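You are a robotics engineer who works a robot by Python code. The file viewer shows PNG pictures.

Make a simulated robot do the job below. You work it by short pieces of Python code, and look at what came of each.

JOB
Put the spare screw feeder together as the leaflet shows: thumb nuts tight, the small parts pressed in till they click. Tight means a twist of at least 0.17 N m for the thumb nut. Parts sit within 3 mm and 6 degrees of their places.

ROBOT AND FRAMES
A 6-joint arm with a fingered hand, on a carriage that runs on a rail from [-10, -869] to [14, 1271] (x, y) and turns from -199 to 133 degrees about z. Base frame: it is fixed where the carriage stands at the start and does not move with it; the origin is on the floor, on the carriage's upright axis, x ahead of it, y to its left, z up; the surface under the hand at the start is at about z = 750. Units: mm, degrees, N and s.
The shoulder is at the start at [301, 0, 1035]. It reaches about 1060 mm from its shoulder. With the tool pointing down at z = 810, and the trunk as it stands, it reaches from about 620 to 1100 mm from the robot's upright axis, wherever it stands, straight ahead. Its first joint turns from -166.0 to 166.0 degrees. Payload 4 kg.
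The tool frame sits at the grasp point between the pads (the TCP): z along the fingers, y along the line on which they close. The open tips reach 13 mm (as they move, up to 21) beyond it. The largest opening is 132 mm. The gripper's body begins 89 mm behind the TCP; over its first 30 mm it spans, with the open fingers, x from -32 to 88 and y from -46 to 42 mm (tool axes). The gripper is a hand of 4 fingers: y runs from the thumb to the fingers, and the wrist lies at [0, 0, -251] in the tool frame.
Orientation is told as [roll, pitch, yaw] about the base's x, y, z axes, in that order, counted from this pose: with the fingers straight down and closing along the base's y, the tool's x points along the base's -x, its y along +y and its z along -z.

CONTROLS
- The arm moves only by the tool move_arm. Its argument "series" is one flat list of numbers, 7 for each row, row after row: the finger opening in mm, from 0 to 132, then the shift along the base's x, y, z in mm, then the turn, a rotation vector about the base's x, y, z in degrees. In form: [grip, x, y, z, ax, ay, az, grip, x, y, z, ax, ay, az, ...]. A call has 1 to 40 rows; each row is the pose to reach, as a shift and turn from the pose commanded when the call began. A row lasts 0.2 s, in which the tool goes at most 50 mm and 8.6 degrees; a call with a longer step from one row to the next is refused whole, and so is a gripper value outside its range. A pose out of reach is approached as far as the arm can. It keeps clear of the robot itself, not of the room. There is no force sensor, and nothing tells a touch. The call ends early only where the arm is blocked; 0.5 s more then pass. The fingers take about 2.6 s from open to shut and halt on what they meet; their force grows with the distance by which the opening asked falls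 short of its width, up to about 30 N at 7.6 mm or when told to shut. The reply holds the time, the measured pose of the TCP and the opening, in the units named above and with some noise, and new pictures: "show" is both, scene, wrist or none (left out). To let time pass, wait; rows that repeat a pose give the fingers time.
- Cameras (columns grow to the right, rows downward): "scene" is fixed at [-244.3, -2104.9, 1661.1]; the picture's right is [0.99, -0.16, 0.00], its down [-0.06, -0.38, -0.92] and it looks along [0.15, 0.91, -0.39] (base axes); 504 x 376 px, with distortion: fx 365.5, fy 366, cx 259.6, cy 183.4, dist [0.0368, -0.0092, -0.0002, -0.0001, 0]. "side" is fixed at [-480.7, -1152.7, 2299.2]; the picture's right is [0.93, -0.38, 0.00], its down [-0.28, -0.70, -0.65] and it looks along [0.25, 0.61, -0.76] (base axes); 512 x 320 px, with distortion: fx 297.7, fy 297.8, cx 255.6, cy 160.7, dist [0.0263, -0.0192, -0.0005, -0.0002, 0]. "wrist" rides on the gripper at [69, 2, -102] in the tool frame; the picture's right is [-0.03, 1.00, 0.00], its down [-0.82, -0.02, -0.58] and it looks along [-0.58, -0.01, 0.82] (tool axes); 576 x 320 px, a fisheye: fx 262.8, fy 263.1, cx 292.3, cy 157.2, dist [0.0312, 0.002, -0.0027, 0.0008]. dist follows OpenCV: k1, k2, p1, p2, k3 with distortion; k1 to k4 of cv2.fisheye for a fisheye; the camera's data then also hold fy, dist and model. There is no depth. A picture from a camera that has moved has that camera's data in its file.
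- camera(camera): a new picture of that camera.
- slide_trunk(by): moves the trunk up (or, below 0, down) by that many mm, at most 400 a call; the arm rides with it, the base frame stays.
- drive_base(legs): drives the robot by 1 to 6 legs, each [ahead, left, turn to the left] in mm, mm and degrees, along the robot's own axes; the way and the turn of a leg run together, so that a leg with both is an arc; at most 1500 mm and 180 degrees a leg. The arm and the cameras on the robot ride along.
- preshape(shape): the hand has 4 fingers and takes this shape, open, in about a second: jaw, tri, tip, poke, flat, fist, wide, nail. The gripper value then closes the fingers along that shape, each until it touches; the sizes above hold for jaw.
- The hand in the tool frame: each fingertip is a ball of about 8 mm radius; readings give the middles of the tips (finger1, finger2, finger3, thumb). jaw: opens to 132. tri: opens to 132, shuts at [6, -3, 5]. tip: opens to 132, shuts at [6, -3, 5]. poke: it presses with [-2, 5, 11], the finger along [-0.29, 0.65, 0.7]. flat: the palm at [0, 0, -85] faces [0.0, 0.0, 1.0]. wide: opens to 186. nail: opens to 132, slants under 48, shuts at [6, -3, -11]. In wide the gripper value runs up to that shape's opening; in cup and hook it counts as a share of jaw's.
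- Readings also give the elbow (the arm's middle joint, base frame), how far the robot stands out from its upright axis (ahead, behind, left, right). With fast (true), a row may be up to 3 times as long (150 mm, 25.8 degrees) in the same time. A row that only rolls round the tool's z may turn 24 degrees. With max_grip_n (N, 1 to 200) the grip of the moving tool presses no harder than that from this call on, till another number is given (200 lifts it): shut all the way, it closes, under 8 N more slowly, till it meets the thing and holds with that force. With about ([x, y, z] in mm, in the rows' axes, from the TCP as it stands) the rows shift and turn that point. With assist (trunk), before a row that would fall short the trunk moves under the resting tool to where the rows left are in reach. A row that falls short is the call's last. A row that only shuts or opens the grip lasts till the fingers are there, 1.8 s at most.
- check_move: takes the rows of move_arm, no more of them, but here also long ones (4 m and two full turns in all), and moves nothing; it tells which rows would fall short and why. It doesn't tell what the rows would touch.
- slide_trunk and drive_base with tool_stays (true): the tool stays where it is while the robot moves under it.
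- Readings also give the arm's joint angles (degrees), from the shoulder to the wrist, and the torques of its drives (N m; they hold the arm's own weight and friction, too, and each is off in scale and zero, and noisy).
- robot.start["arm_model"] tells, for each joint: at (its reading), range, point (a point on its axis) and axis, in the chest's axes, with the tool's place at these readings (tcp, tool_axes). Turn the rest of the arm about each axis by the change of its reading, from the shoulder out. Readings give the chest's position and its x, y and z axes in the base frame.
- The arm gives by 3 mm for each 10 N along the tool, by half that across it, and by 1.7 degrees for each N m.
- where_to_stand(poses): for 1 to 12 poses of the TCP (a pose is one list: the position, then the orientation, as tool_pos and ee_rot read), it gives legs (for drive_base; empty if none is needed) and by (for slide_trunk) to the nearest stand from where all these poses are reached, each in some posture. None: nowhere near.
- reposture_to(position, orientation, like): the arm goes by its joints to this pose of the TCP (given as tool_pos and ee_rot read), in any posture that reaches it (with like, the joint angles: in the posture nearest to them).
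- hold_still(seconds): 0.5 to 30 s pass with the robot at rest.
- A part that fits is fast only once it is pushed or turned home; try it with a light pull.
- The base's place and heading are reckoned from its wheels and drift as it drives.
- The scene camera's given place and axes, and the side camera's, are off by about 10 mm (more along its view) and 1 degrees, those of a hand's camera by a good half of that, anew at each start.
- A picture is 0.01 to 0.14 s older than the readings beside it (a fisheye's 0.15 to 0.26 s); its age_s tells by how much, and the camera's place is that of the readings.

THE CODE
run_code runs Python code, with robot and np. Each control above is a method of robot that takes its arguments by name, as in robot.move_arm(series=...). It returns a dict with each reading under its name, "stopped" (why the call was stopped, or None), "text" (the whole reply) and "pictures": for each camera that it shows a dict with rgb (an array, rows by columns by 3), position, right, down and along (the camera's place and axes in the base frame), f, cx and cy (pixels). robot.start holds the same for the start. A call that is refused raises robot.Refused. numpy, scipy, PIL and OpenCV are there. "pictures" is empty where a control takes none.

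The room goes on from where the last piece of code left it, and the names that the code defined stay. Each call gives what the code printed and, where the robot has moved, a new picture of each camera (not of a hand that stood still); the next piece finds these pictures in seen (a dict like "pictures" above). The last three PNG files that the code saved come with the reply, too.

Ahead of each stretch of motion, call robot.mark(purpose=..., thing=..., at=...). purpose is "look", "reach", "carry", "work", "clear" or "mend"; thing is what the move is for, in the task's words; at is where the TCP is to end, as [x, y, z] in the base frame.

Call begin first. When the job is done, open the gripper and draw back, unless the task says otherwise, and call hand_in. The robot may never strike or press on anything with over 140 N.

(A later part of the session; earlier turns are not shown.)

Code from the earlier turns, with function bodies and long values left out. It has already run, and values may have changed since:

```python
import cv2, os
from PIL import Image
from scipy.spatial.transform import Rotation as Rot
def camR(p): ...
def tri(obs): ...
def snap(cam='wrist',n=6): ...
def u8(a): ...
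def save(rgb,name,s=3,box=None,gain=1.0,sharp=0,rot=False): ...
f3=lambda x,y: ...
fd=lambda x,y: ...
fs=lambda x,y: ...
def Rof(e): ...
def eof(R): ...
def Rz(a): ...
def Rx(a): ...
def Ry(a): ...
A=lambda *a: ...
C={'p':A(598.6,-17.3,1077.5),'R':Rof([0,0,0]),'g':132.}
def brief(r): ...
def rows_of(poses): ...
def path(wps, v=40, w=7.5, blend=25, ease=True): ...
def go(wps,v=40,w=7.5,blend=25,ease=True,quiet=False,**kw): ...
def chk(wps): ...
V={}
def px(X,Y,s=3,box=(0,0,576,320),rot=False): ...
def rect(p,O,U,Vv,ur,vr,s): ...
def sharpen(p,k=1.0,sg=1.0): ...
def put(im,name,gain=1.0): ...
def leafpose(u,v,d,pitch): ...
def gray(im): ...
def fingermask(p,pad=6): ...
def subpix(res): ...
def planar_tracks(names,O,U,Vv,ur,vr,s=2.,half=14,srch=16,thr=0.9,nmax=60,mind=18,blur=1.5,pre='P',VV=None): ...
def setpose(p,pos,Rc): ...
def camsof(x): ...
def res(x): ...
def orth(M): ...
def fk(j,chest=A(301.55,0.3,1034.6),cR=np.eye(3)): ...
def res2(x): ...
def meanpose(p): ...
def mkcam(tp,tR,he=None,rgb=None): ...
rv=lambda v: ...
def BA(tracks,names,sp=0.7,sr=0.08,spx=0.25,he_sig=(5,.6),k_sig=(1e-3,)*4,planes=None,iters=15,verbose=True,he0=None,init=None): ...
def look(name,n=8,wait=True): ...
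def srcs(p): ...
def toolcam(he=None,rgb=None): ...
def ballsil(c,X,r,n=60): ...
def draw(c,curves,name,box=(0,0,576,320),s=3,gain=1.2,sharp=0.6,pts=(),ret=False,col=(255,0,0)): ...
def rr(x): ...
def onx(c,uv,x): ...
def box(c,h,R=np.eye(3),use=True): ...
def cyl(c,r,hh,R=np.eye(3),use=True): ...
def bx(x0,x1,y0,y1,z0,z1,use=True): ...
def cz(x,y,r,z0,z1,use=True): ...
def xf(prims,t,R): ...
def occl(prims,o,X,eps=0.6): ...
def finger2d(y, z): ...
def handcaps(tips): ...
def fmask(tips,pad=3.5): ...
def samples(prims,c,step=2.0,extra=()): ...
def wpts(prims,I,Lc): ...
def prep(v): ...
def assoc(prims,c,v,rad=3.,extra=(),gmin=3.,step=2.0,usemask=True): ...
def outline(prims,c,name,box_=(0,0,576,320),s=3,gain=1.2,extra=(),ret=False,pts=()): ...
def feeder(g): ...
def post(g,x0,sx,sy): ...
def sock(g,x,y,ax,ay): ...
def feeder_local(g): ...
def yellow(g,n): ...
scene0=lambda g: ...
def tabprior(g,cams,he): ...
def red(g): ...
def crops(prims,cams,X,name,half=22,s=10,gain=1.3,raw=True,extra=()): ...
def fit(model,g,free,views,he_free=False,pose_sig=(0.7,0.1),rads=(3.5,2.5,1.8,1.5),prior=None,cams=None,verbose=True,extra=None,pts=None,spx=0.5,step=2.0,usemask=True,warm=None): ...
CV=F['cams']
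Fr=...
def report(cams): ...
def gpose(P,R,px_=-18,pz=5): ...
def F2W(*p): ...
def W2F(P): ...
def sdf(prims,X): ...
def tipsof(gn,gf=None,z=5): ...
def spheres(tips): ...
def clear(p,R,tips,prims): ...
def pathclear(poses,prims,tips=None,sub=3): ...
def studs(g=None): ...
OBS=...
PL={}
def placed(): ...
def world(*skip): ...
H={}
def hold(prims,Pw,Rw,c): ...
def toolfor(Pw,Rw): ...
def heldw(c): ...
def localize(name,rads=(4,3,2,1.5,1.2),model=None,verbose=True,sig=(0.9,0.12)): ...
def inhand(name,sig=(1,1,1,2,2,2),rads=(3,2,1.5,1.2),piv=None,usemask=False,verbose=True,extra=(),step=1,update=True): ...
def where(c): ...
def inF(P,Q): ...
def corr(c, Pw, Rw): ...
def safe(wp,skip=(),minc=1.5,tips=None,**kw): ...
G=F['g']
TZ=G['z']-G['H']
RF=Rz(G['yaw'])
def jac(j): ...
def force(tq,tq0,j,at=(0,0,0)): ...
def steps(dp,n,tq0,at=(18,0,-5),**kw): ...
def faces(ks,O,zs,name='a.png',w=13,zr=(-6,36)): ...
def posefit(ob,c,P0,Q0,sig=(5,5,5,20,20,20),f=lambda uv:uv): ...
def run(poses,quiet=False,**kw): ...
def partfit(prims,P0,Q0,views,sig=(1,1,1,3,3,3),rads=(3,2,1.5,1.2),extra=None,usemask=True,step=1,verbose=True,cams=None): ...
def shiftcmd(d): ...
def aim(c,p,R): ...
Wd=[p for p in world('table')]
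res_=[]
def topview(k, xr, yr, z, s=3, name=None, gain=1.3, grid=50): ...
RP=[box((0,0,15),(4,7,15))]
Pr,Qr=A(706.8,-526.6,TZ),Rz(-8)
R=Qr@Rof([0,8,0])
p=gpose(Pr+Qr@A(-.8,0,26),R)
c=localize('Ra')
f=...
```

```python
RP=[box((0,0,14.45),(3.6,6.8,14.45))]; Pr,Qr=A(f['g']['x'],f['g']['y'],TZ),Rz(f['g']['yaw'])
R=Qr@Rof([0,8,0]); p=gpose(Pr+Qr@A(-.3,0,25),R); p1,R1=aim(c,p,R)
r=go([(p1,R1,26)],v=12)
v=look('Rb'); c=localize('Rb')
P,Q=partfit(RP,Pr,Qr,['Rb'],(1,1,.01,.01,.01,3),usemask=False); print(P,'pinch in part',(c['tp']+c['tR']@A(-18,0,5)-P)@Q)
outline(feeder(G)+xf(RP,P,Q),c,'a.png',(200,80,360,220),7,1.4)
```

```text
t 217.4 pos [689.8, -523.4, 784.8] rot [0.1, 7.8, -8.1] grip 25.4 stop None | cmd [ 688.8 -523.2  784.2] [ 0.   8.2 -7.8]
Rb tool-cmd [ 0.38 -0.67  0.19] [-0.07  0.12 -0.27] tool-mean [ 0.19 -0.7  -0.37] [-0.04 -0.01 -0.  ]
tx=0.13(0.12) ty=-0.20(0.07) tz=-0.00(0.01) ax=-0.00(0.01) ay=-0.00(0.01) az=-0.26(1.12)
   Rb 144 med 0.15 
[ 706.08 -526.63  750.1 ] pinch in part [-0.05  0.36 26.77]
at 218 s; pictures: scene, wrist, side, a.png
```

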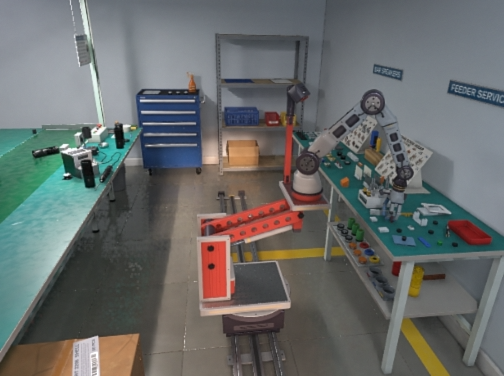

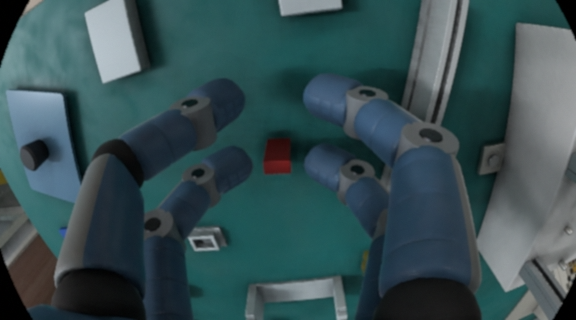

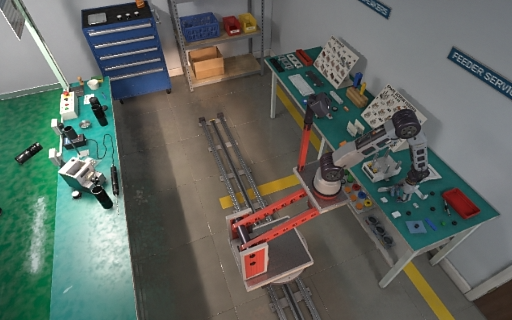

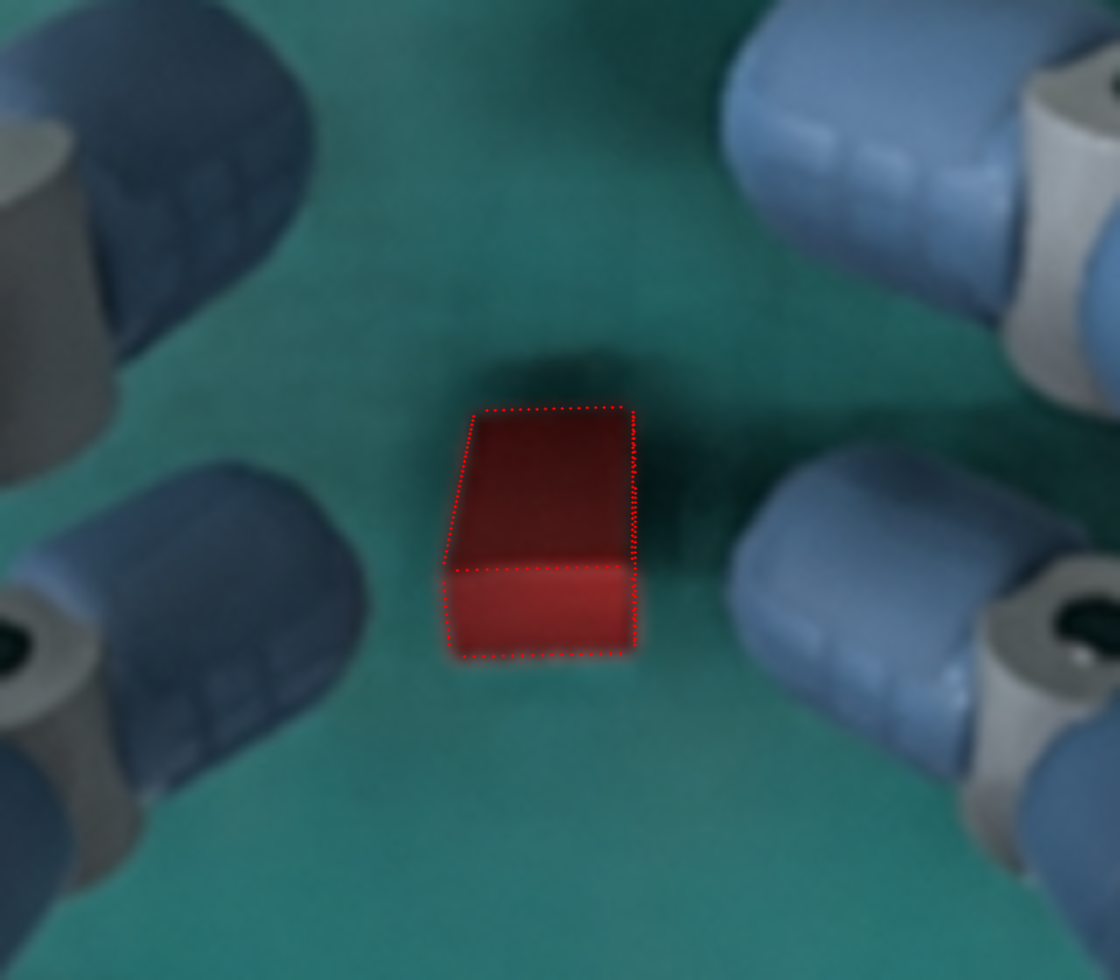

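```python
Pr,Qr=P,Q; p1=C['p']+A(0,-.3,-1.8)
r=run([(p1,C['R'],22),(p1,C['R'],18),(p1,C['R'],4)],quiet=True,max_grip_n=7)
v=look('Rc'); c=localize('Rc'); print(v['tips']); hold(RP,Pr,Qr,c); OBS.pop('red')
P,Q=inhand('Rc',sig=(.25,1.5,1.5,3,2,3),piv=(-18,0,5)); print(P,'pinch in part',(A(-18,0,5)-H['t'])@H['R'])
TIL=-8
p,R=toolfor(F2W(9.26,0,10),RF@Ry(TIL)); print(p,eof(R))
robot.mark(purpose='carry',thing='red part',at=list(p))
r=safe([(C['p']+A(-6,2,55),None,None),((632,-400,880),Rz(-4)@Rof([0,3,0]),None),(p+A(0,-4,32),R,None),(p+A(0,0,14),R,None),(p,R,None)],tips=v['tips'],v=34,blend=14)
v=look('Rd'); c=localize('Rd'); P,Q=inhand('Rd',sig=(.2,1,1,2,2,2),piv=(-18,0,5)); print(inF(P,Q),H['t'])
outline(feeder(G)+placed()+heldw(c),c,'a.png',(200,100,360,210),10,1.5)
```

```text
Rc tool-cmd [ 0.35 -0.22 -0.25] [-0.08  0.08 -0.28] tool-mean [-0.12 -1.23 -0.52] [-0.03  0.   -0.01]
[[18.4, 5.6, 3.0], [-17.9, 13.6, 4.1], [-17.7, -12.8, 3.9], [18.0, -6.3, 3.9]]
tx=-0.00(0.24) ty=-0.08(0.12) tz=-0.02(0.38) ax=-3.51(0.54) ay=-0.98(0.74) az=2.02(1.41)
   Rc 110 med 0.45 
[ 706.69 -525.43  750.13] pinch in part [-0.1   0.58 24.5 ]
[ 632.22 -295.77  849.74] [-3.54  1.31  1.28]
clear (np.float64(3.3), 'row', 11, 'of', 12, 'prim', array([ 662., -271.,  823.]), 'hand', array([-18.,  14.,   4.]))
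 part clear by row [61, 61, 61, 50, 52, 61, 50, 33, 16, 14, 12, 4]
t 227.0 pos [631.5, -295.2, 848.9] rot [-3.4, 1.4, 0.8] grip 8.2 stop None | cmd [ 632.2 -295.8  849.7] [-3.5  1.3  1.3]
Rd tool-cmd [-0.57  0.13 -0.19] [ 0.23  0.04 -0.44] tool-mean [ 0.07 -0.28  0.03] [ 0.01  0.05 -0.03]
tx=0.00(0.19) ty=-0.08(0.13) tz=-0.23(0.37) ax=-0.93(0.62) ay=0.37(0.68) az=1.21(1.34)
   Rd 108 med 0.56 
(array([ 8.52,  0.3 , 10.  ]), array([ 1.12, -7.61, -1.84])) [-21.9    1.01  28.95]
at 228 s; pictures: scene, wrist, side, a.png
```

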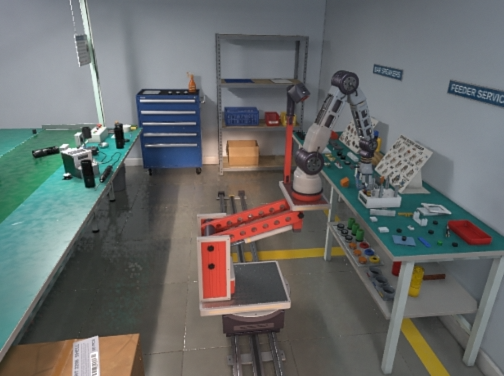

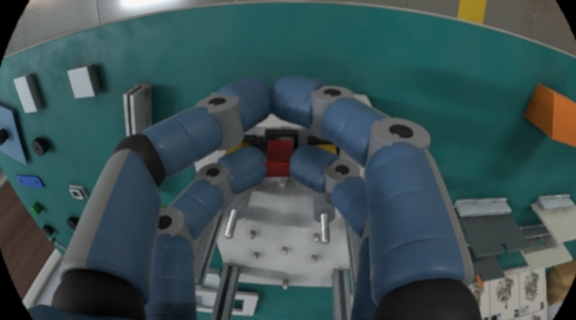

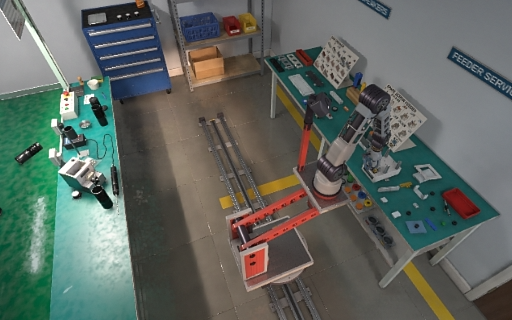

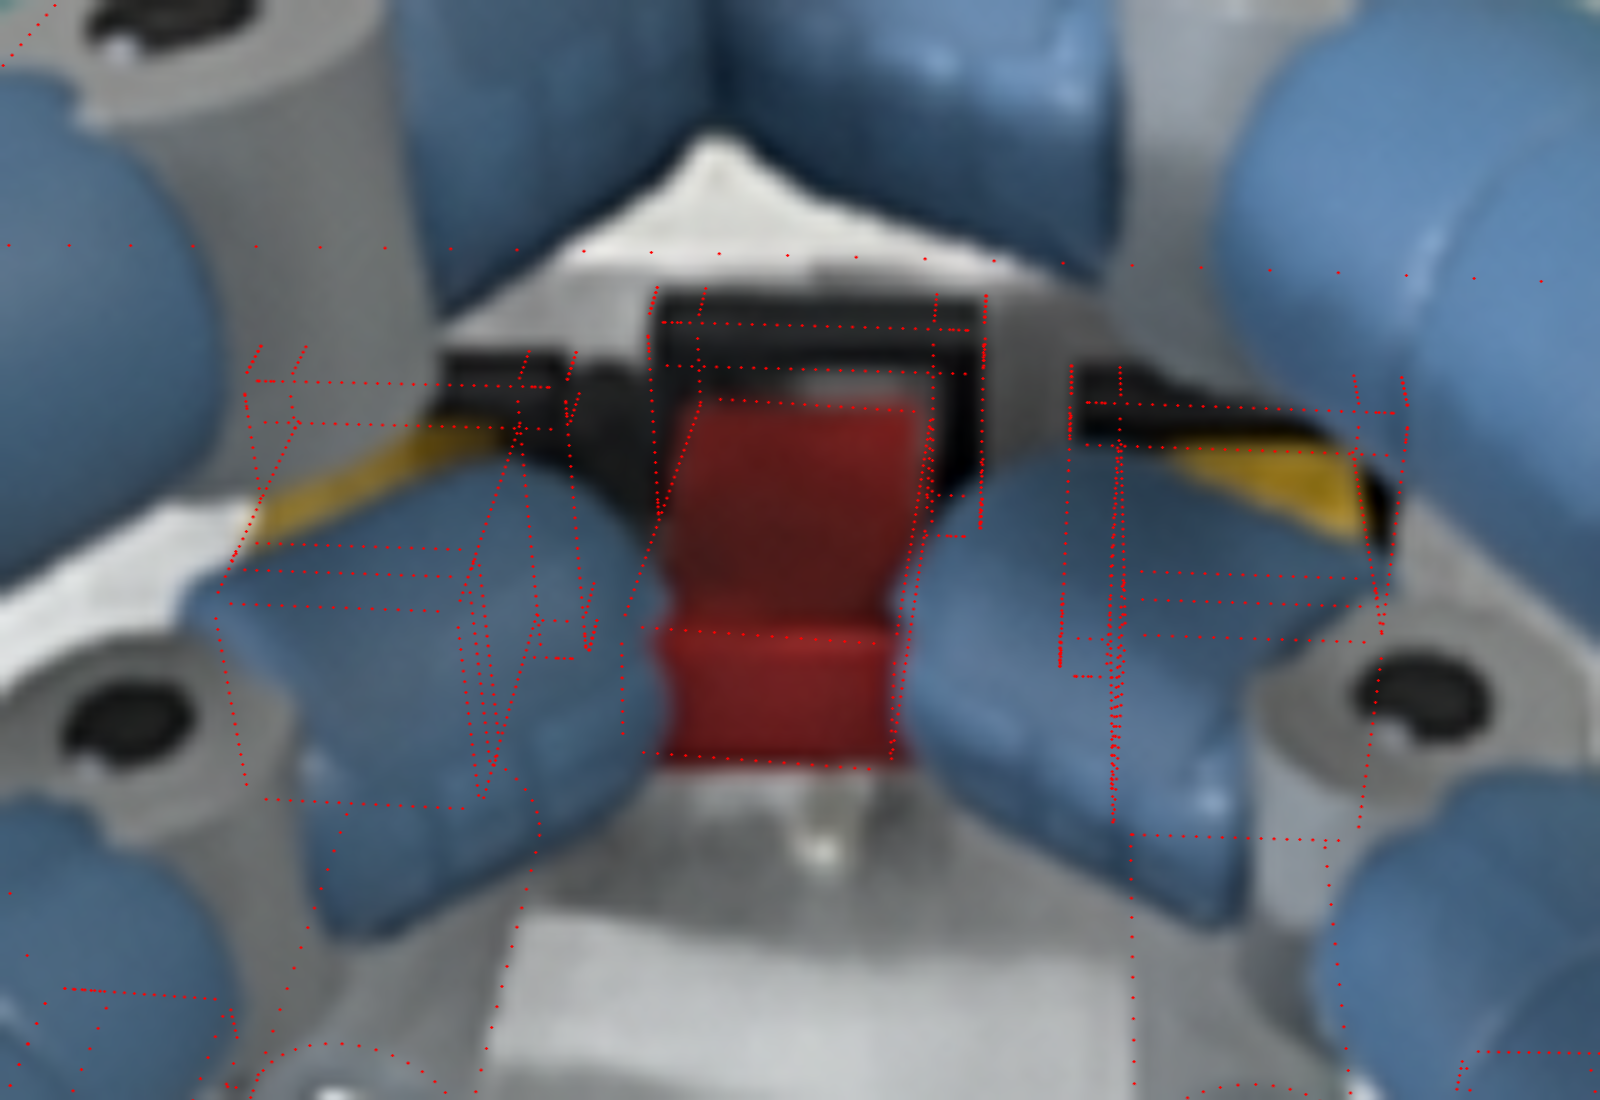

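```python
def fingocc(c,tips,r=9.5,inn=8.5):
    out=[]
    for t in tips:
        sg=1 if t is tips[0] or t is tips[1] else -1
        out.append(cyl(c['tp']+c['tR']@A(18*np.sign(t[0]),t[1]+sg*(12-inn),t[2]-1),r,12,c['tR']@Rx(90),False))
    return out
hold(RP,Pr,Qr,CV['Rc']); print(H['t'])
P,Q=inhand('Rc',sig=(.25,1,1,2,2,2),piv=(-18,0,5),extra=fingocc(CV['Rc'],V['Rc']['tips']),rads=(2,1.5,1.2))
P,Q=inhand('Rd',sig=(.25,1,1,2,2,2),piv=(-18,0,5),extra=fingocc(c,v['tips']),rads=(2,1.5,1.2)); print(inF(P,Q),H['t'])
outline(feeder(G)+placed()+heldw(c),c,'a.png',(240,115,320,195),12,1.5)
```

```text
[-21.62  -0.48  29.26]
tx=0.03(0.24) ty=0.87(0.46) tz=-0.13(0.38) ax=-0.93(1.30) ay=-0.51(0.66) az=-0.33(1.67)
   Rc 64 med 0.32 
tx=-0.03(0.24) ty=0.45(0.47) tz=-0.53(0.36) ax=-0.64(1.29) ay=0.37(0.63) az=0.33(1.59)
   Rd 48 med 0.17 
(array([ 8.3 ,  0.81, 10.34]), array([-1.7 , -7.06,  1.8 ])) [-21.69   1.5   28.58]
at 228 s; pictures: a.png
```

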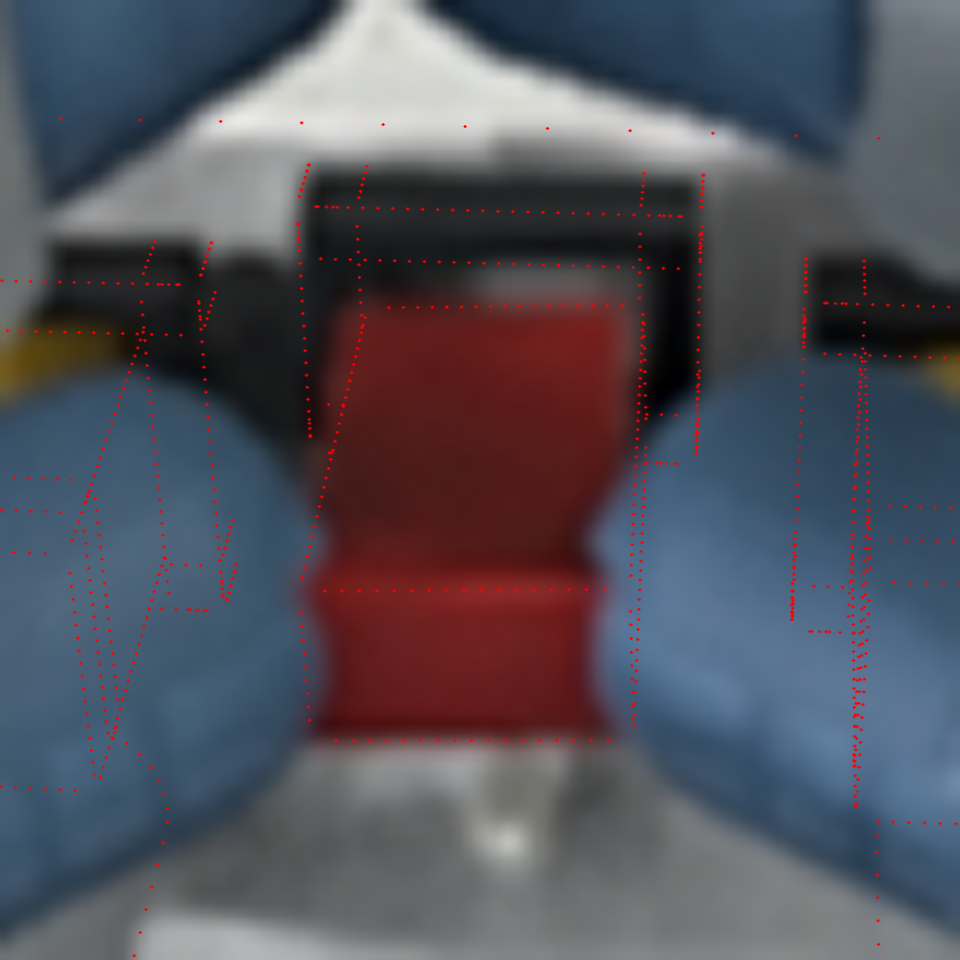

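```python
bq=(240,115,320,195)
ob=[((-3.6,-6.8,0),(344,302)),((-3.6,6.8,0),(628,302)),((-3.6,-6.8,28.9),(300,580)),((-3.6,6.8,28.9),(622,578)),((3.6,-6.8,28.9),(303,742)),((3.6,6.8,28.9),(620,742))]
hold(RP,Pr,Qr,CV['Rc']); P0,Q0=where(c)
P,Q=posefit(ob,c,P0,Q0,sig=(.3,1,1,2,2,2),f=lambda uv:px(*uv,12,bq)); hold(RP,P,Q,c); print(inF(P,Q),H['t'],'pinch in part',(A(-18,0,4.3)-H['t'])@H['R'])
p1,R1=corr(c,F2W(9.3,0,7.2),RF@Ry(-8)); print(p1,eof(R1))
r=run([((C['p']+p1)/2+A(0,0,.8),R1,4),(p1,R1,4)],quiet=True)
v=look('Re'); c=localize('Re'); tq0=v['tq']; print(inF(*where(c)))
outline(feeder(G)+placed()+heldw(c),c,'a.png',bq,12,1.5)
```

```text
resid 0.59
(array([ 8.27, -0.24, 10.14]), array([-3.07, -7.15,  0.61])) [-21.63   0.47  28.84] pinch in part [ 0.02 -0.43 24.81]
[ 632.81 -297.01  846.48] [-0.53  0.38  1.12]
Re tool-cmd [ 0.21  0.38 -0.43] [ 0.04 -0.03 -0.26] tool-mean [-0.31 -0.37 -0.29] [ 0.04  0.02 -0.03]
(array([10.12,  0.23,  6.99]), array([-0.19, -8.09,  0.21]))
at 229 s; pictures: scene, wrist, side, a.png
```

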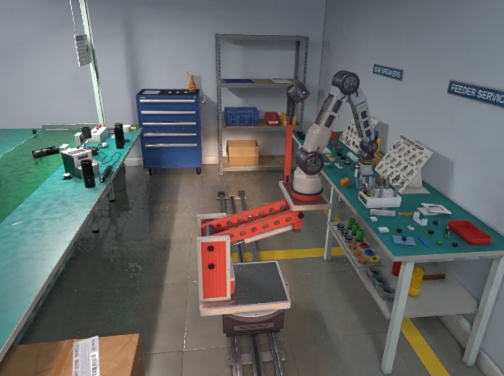

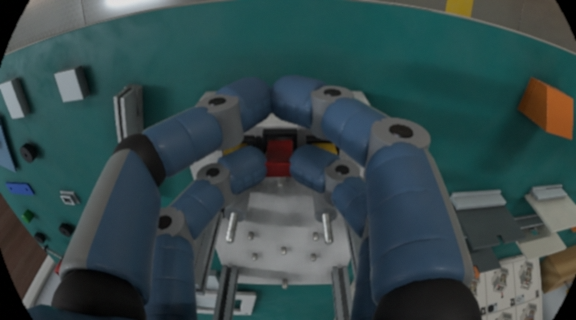

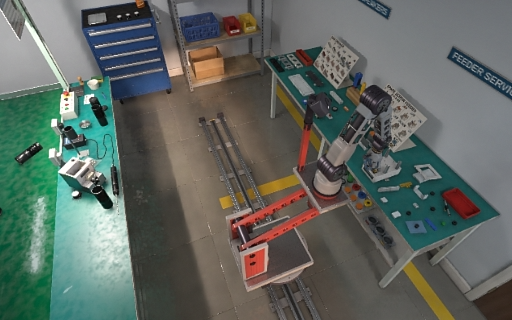

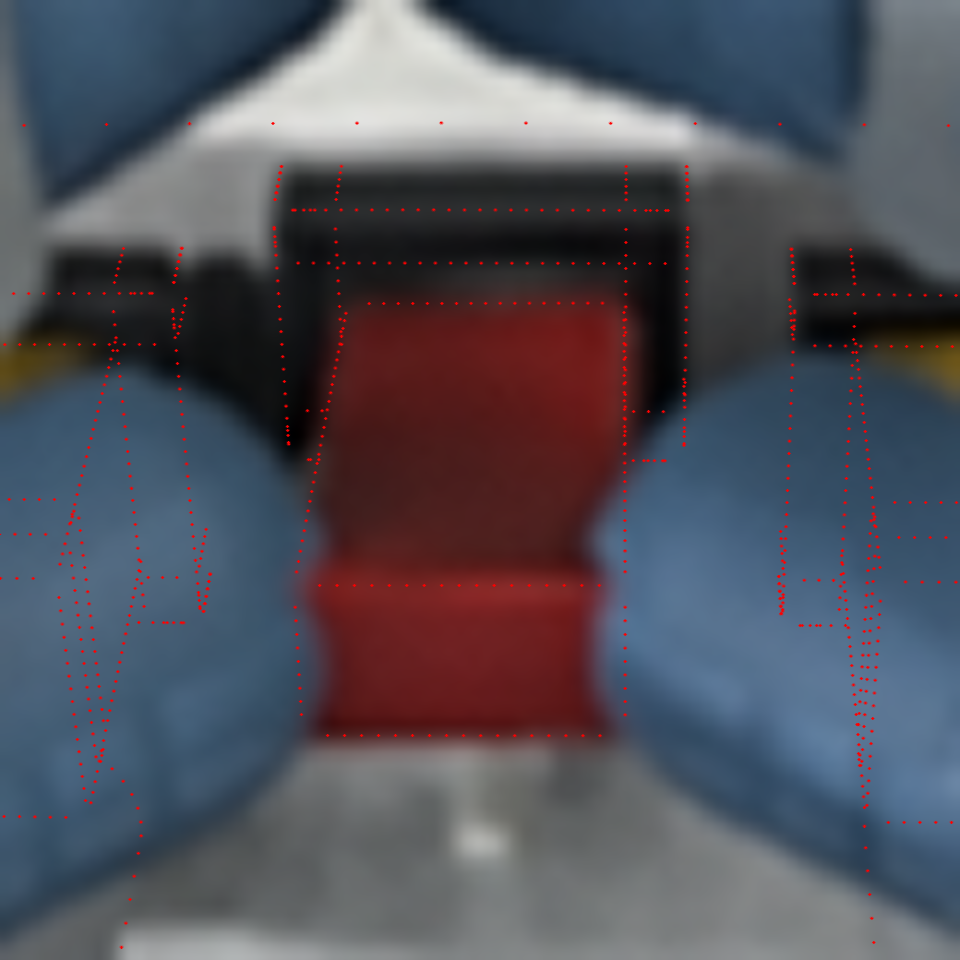

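```python
p1=C['p']+A(-.75,-.15,0)
print([clear(c['tp']+A(-.8,-.2,-4),c['tR'],t,PL['y1']+PL['y2'])[0].round(1) for t in(v['tips'],tipsof(17))])
r=run([(p1+A(0,0,-.7),C['R'],4),(p1+A(0,0,-2.4),C['R'],4),(p1+A(0,0,-4.1),C['R'],4)],quiet=True)
v=look('Rf'); c=localize('Rf'); print(inF(*where(c)),force(v['tq'],tq0,v['j'],(22,0,-28)))
outline(feeder(G)+placed()+heldw(c),c,'a.png',bq,12,1.5)
```

```text
[np.float64(-1.9), np.float64(-3.6)]
Rf tool-cmd [-0.52  0.7   0.17] [ 0.05 -0.04 -0.24] tool-mean [-0.46 -0.54  0.25] [ 0.03 -0.02 -0.02]
(array([8.65, 0.39, 3.49]), array([-0.18, -8.11,  0.22])) [ 0.08 -0.2   0.  ]
at 230 s; pictures: scene, wrist, side, a.png
```

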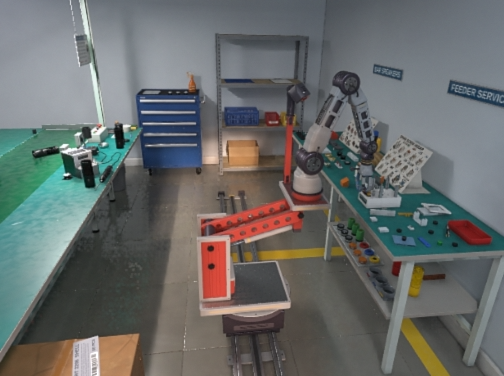

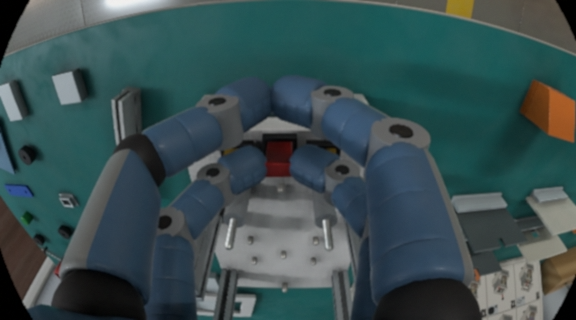

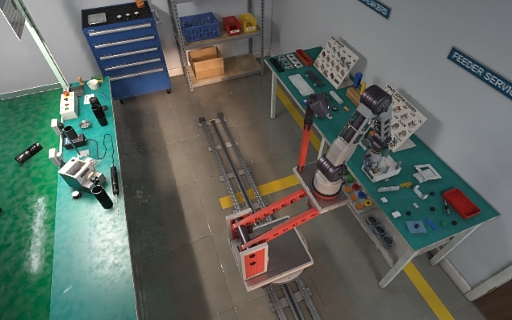

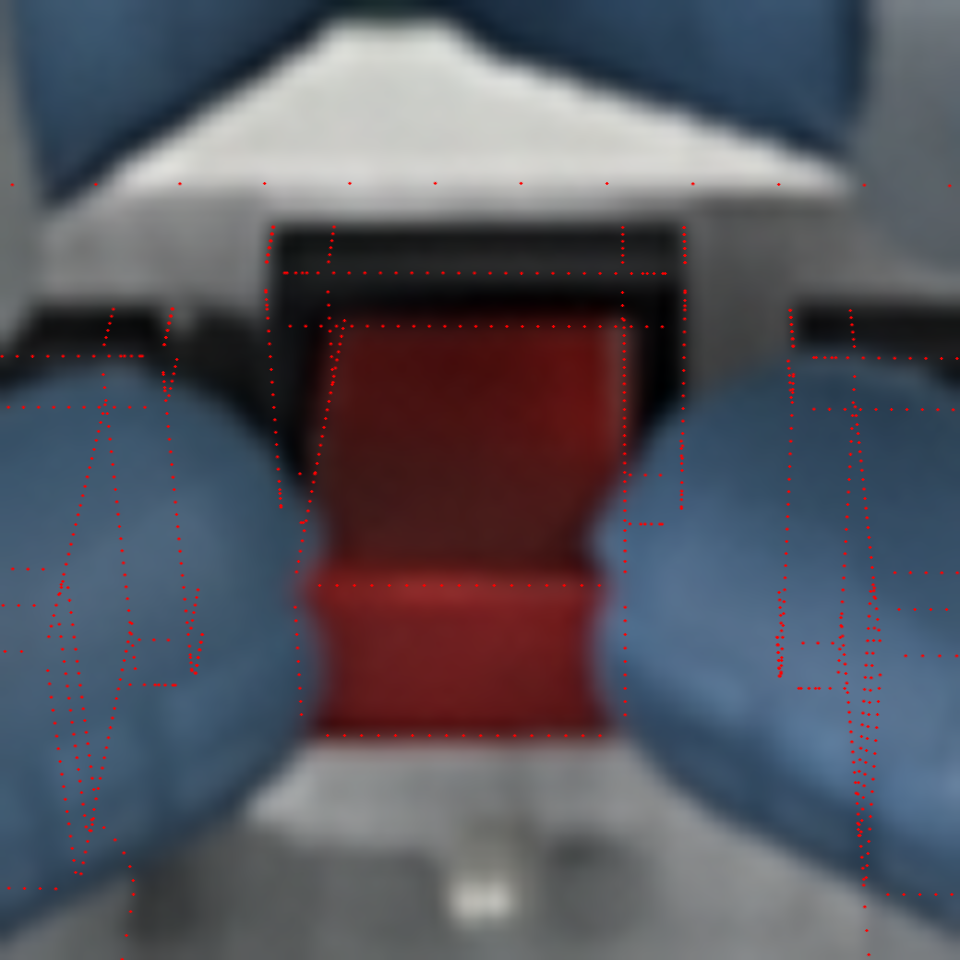

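```python
p1=C['p'].copy(); R=C['R']
r=run([(p1,R,16)],quiet=True); print(r['fingertips'],force(r['joint torques'],tq0,r['joint angles'],(18,0,-5)))
H.clear(); PL['red']=xf(RP,F2W(9.26,0,0),RF)
r=run([(p1+A(0,0,3),R,16),(p1+A(1,0,9),R,16),(p1+A(3.5,0,15),R,16)],quiet=True)
v=look('Rg'); c=localize('Rg',model=lambda g:feeder(G)+PL['y1']+PL['y2'])
P,Q=partfit(RP,F2W(9.26,0,1.5),RF,['Rg'],(.3,.5,2,3,2,3),extra=feeder(G),usemask=False,rads=(2.5,1.8,1.2)); print(inF(P,Q))
outline(feeder(G)+PL['y1']+PL['y2']+xf(RP,P,Q),c,'a.png',(200,100,360,200),10,1.5)
```

```text
[[18.5, 16.5, 5.2], [-18.3, 15.8, 6.4], [-18.5, -15.7, 4.6], [17.5, -16.6, 5.3]] [-0.46  0.22  0.1 ]
Rg tool-cmd [ 1.13  0.06 -0.44] [ 0.05  0.04 -0.29] tool-mean [ 0.1  -0.7  -0.02] [ 0.04  0.07 -0.09]
tx=-0.08(0.29) ty=-0.14(0.26) tz=0.30(0.96) ax=0.16(0.59) ay=-0.18(1.39) az=-0.25(1.70)
   Rg 89 med 0.34 
(array([ 9.19, -0.14,  1.8 ]), array([ 0.16, -0.18, -0.25]))
at 233 s; pictures: scene, wrist, side, a.png
```

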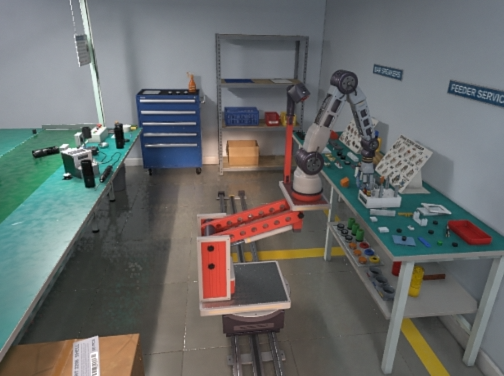

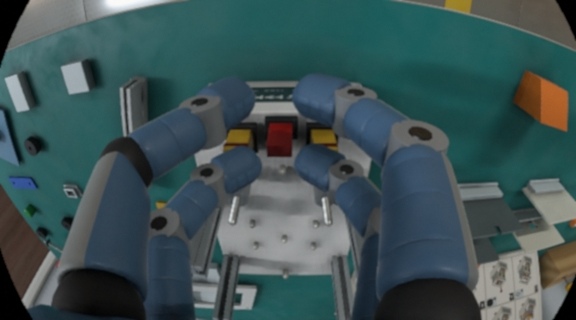

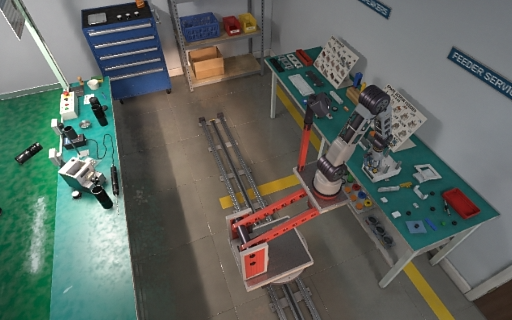

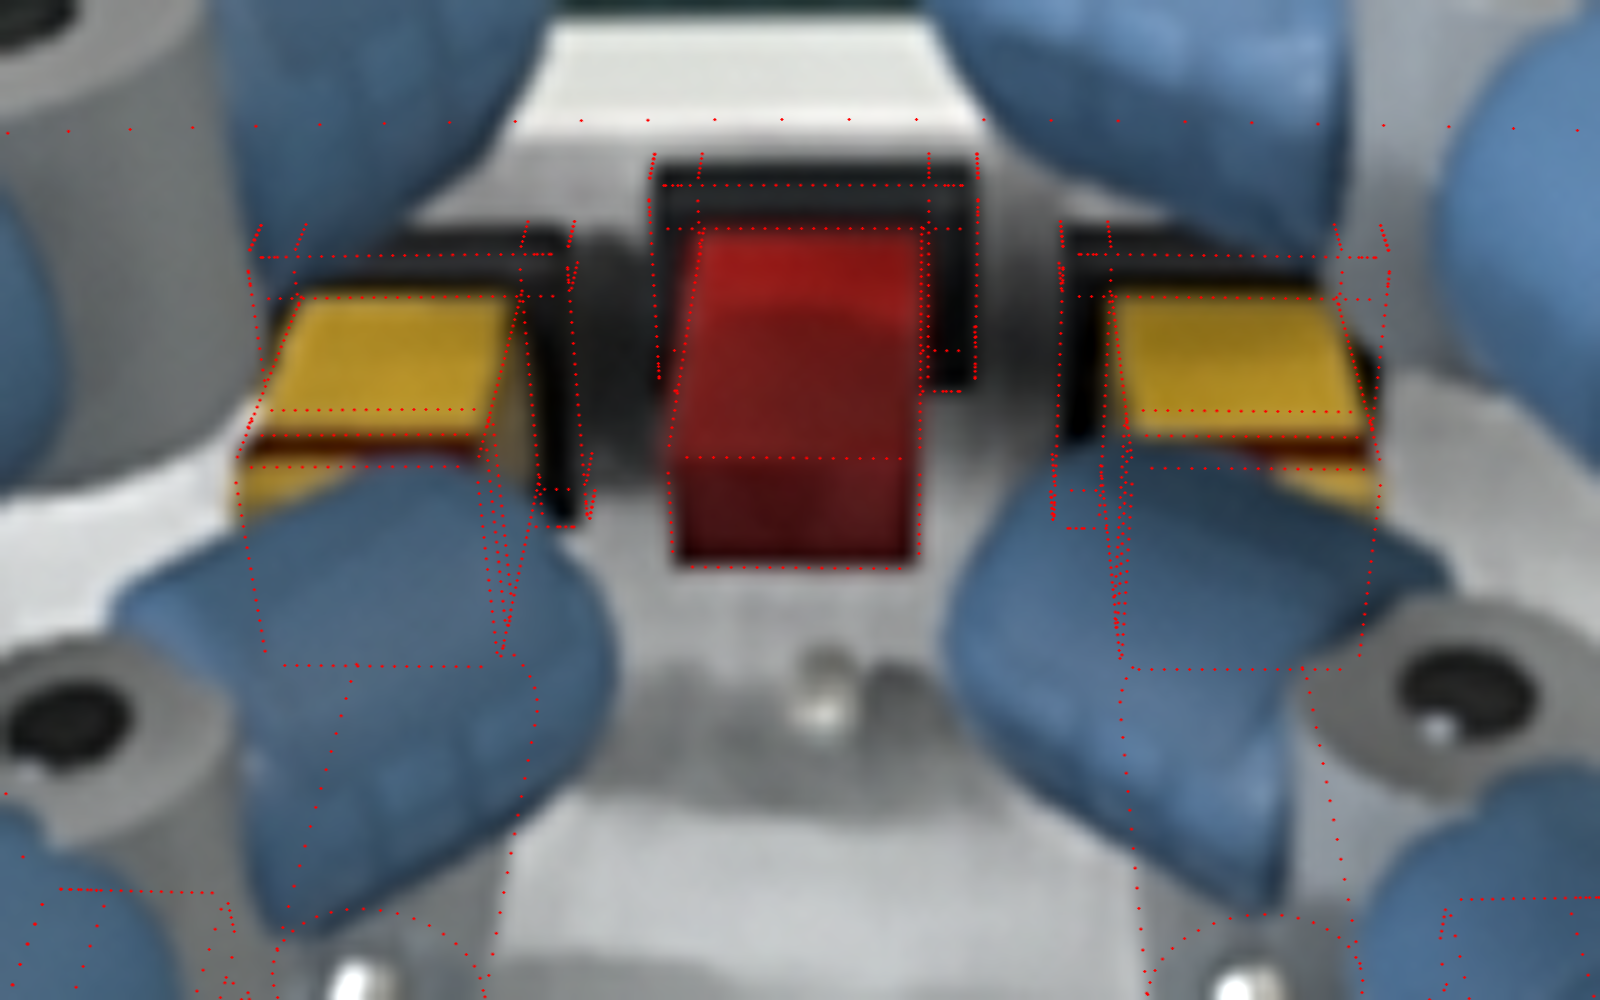

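```python
def localize(name,rads=(4,3,2,1.5,1.2),model=None,verbose=True,sig=(0.9,0.12),ex2=()):
    c0=mkcam(*meanpose(V[name])); ex=(heldw(c0) if H else [])+studs()+placed()+list(ex2)
    ex=[(k,c_,h+1.0,Q,False) for k,c_,h,Q,u in ex]
    f=fit(model or (lambda g:feeder(G)),G,[],[name],rads=rads,extra=ex,verbose=False,pose_sig=sig); c=f['cams'][name]; CV[name]=c
    if verbose: print(name,'tool-cmd',c['tp']-V[name]['cp'],Rot.from_matrix(c['tR']@V[name]['cR'].T).as_rotvec(degrees=True),'tool-mean',c['tp']-c0['tp'],Rot.from_matrix(c['tR']@c0['tR'].T).as_rotvec(degrees=True))
    return c
c=localize('Rg')
faces(['Z5','Z16','Rd','Rg'],F2W(9.75,25.8,0),(5.4,18.87,21.65),'a.png'); faces(['Y2g1','Y2h','Z16','Rd','Rg'],F2W(9.75,-25.8,0),(5.4,18.87,21.65),'b.png')
```

```text
Rg tool-cmd [ 1.02 -0.02 -0.65] [ 0.03 -0.02 -0.26] tool-mean [ 0.   -0.78 -0.22] [ 0.02  0.02 -0.05]
at 233 s; pictures: a.png, b.png
```

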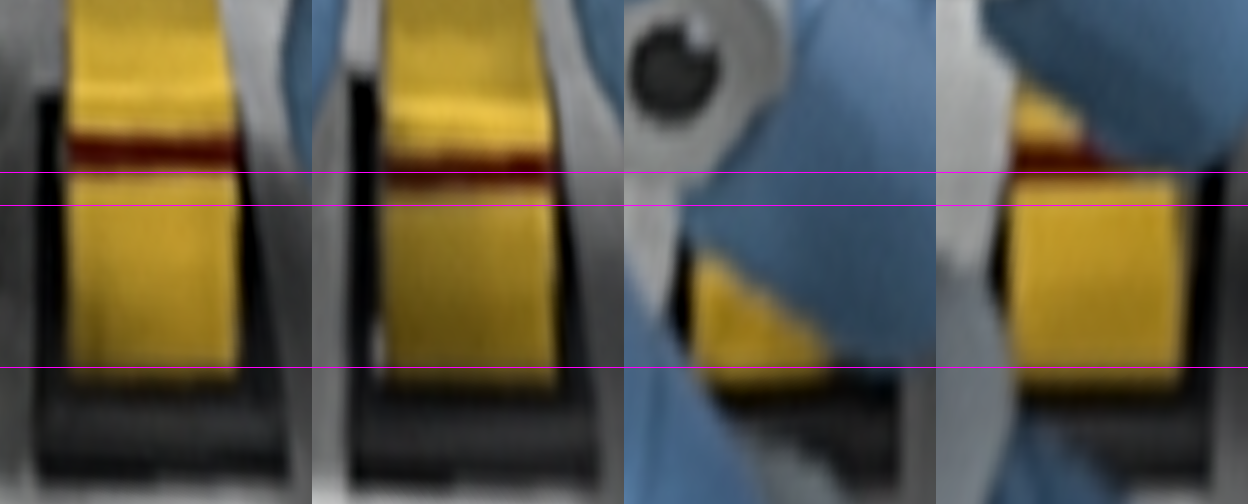

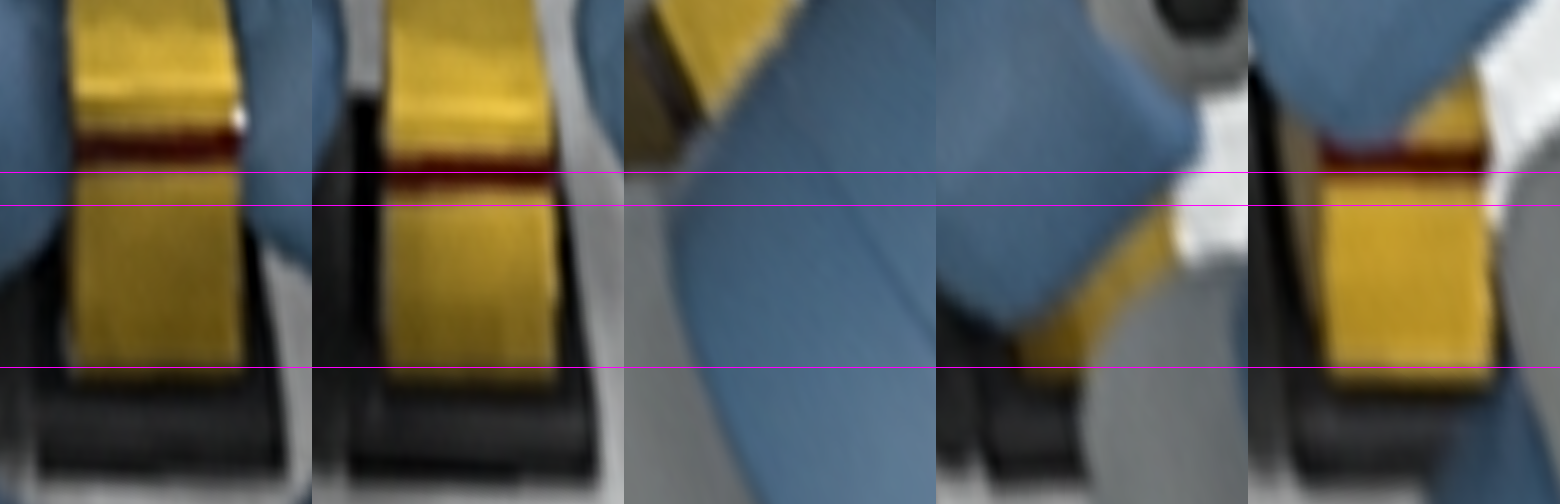

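```python
pRg=C['p'].copy(); RRg=C['R'].copy(); cRg=c
def presspose(c,Pf,h):
    R=Rof([0,0,G['yaw']]); return aim(c,gpose(F2W(Pf[0],Pf[1],h+8),R,pz=5.5),R)
def press(pc,R,depth=7,up=7,thing=''):
    robot.mark(purpose='work',thing=thing,at=list(pc-A(0,0,depth)))
    r=run([(pc+A(0,0,z),R,0) for z in(3,0,-depth/2,-depth)],quiet=True); f=force(r['joint torques'],TQ0,r['joint angles'],(18,0,-12)); print(thing,A(r['tool_pos'])-C['p'],f)
    return r
pc,R=presspose(c,(9.26,0),28.9); print(pc,C['p'])
r=run([(pc+A(0,0,6),R,8),(pc+A(0,0,6),R,0)],quiet=True,max_grip_n=200)
v=look('Rh'); c=localize('Rh'); TQ0=v['tq']; print(v['tips'],W2F(c['tp']+c['tR']@A(-18,0,5.5)))
pc,R=presspose(c,(9.26,0),28.9)
r=press(pc,R,7.5,thing='red part')
```

```text
[ 634.58 -296.03  853.13] [ 635.56 -297.16  857.38]
Rh tool-cmd [ 0.13  0.25 -0.42] [ 0.07  0.23 -0.06] tool-mean [-0.66 -0.23  0.13] [ 0.04  0.02 -0.02]
[[18.5, 5.9, 4.1], [-17.3, 3.0, 4.6], [-17.7, -5.8, 5.4], [17.6, -3.3, 3.7]] [ 8.34  0.32 43.05]
red part [0.52 1.   6.69] [-0.9  -1.03 15.33]
at 236 s; pictures: scene, wrist, side
```

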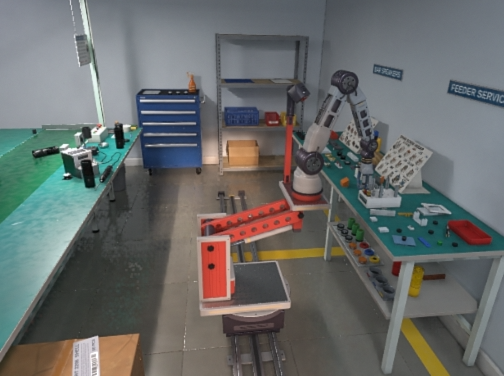

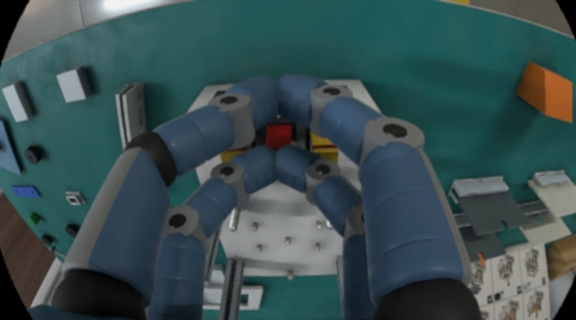

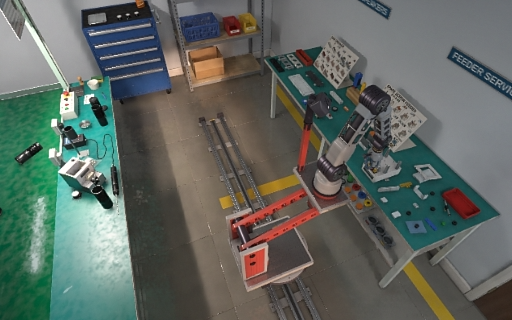

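```python
pr=pc.copy()
for y,nm in((25.8,'first yellow part'),(-25.8,'second yellow part')):
    pc,R=presspose(c,(16.9,y),25); print(clear(pc-A(0,0,2),R,v['tips'],PL['red']))
    p0=C['p'].copy(); top=pr[2]+6
    robot.mark(purpose='reach',thing=nm,at=list(pc))
    r=go([(A(p0[0],p0[1],top),None,None),(A(pc[0],pc[1],top),None,None),(pc+A(0,0,5),None,None)],v=14,blend=4,quiet=True)
    r=press(pc,R,7.5,thing=nm)
robot.mark(purpose='clear',thing='second yellow part',at=list(pRg+A(0,0,4)))
r=go([(C['p']+A(0,0,20),None,None),(pRg+A(-.3,0,4),RRg,30)],v=14,blend=6)
v=look('Ri'); c=localize('Ri')
faces(['Z5','Z10','Rg','Ri'],F2W(9.75,25.8,0),(5.4,18.87,21.65),'a.png'); faces(['Y2h','Rg','Ri'],F2W(9.75,-25.8,0),(5.4,18.87,21.65),'b.png'); faces(['Rg','Ri'],F2W(12.9,0,0),(28.9,),'c.png',zr=(0,40))
```

```text
(np.float64(-4.773167819321824), np.int64(0), array([-18.  , -21.4 ,  -3.77]))
first yellow part [ 0.22  2.28 18.31] [-7.97  3.25 44.46]
(np.float64(5.122451295849098), np.int64(0), array([-18.  ,   6.18,   2.87]))
second yellow part [ 5.15  0.06 12.23] [ 5.39  1.45 20.48]
t 243.8 pos [635.6, -296.3, 862.0] rot [-0.2, 0.2, 0.8] grip 28.3 stop None | cmd [ 635.3 -297.2  861.4] [-0.5  0.4  1.1]
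Ri tool-cmd [0.2  0.09 0.26] [ 0.37 -0.12 -0.35] tool-mean [-0.45 -0.48 -0.  ] [ 0.02 -0.01 -0.04]
at 244 s; pictures: scene, wrist, side, a.png, b.png, c.png
```

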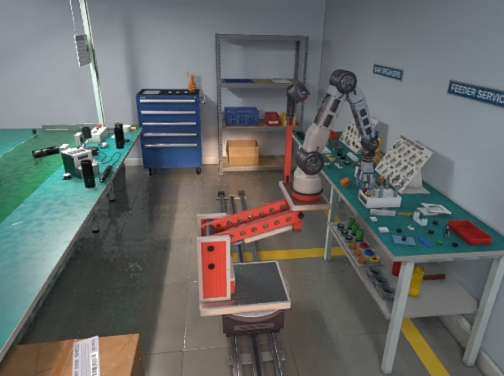

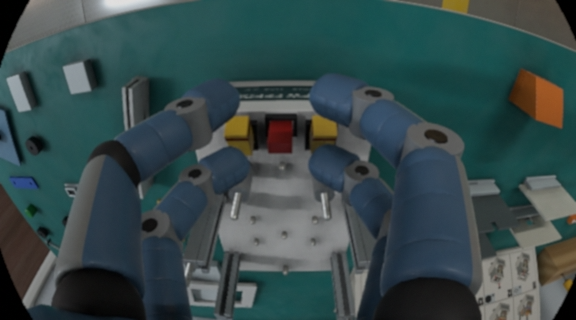

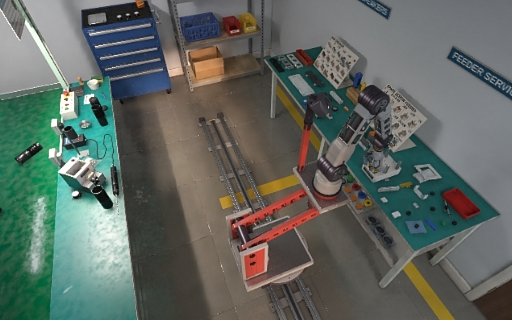

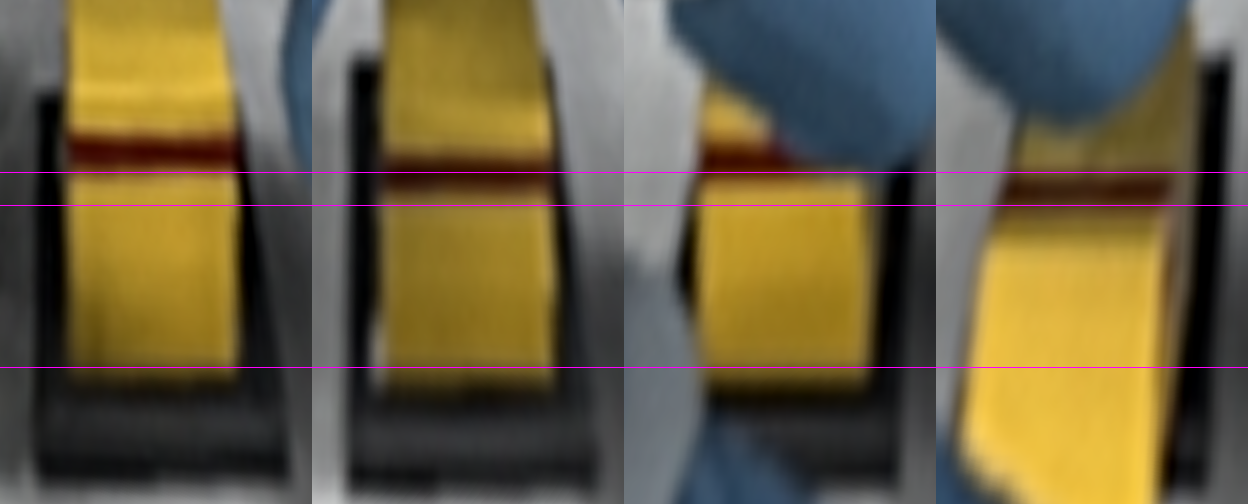

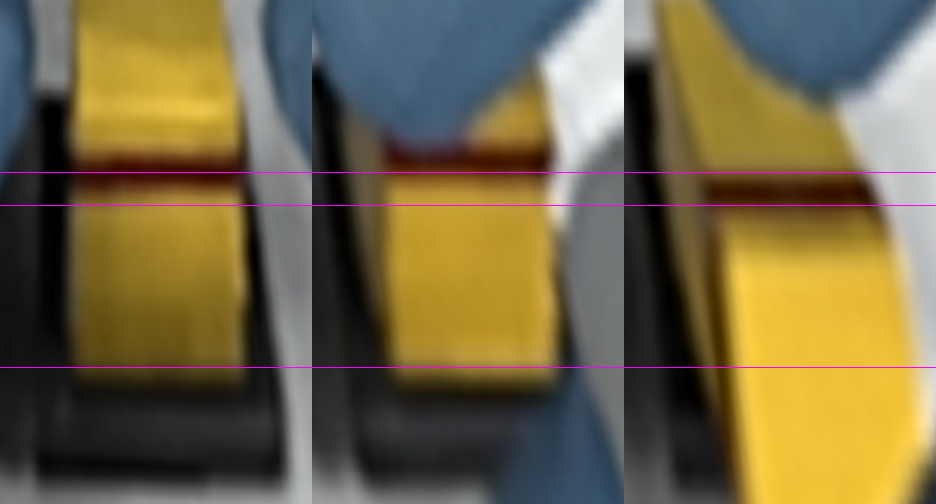

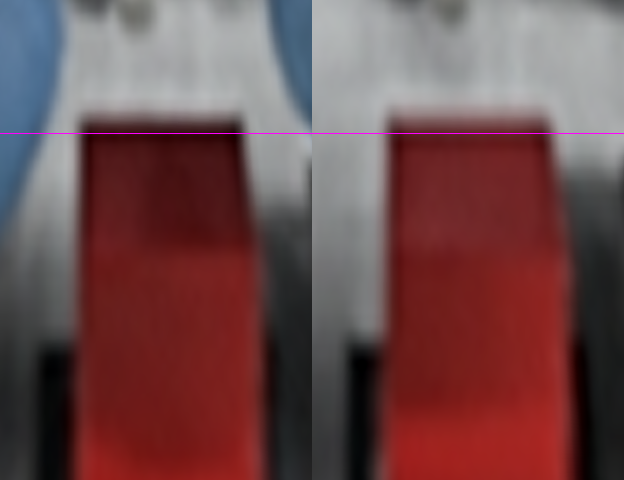

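```python
def vof(c): return V[[k for k,x in CV.items() if x is c][0]]
def aim(c,p,R):
    v=vof(c); return v['cp']+(p-c['tp']),R@c['tR'].T@v['cR']
def corr(c,Pw,Rw): return aim(c,*toolfor(Pw,Rw))
bq=(200,95,360,195)
save(v['rgb'],'a.png',10,bq,1.4,.6); outline(feeder(G)+placed(),c,'b.png',bq,10,1.4)
```

```text
at 244 s; pictures: a.png, b.png
```

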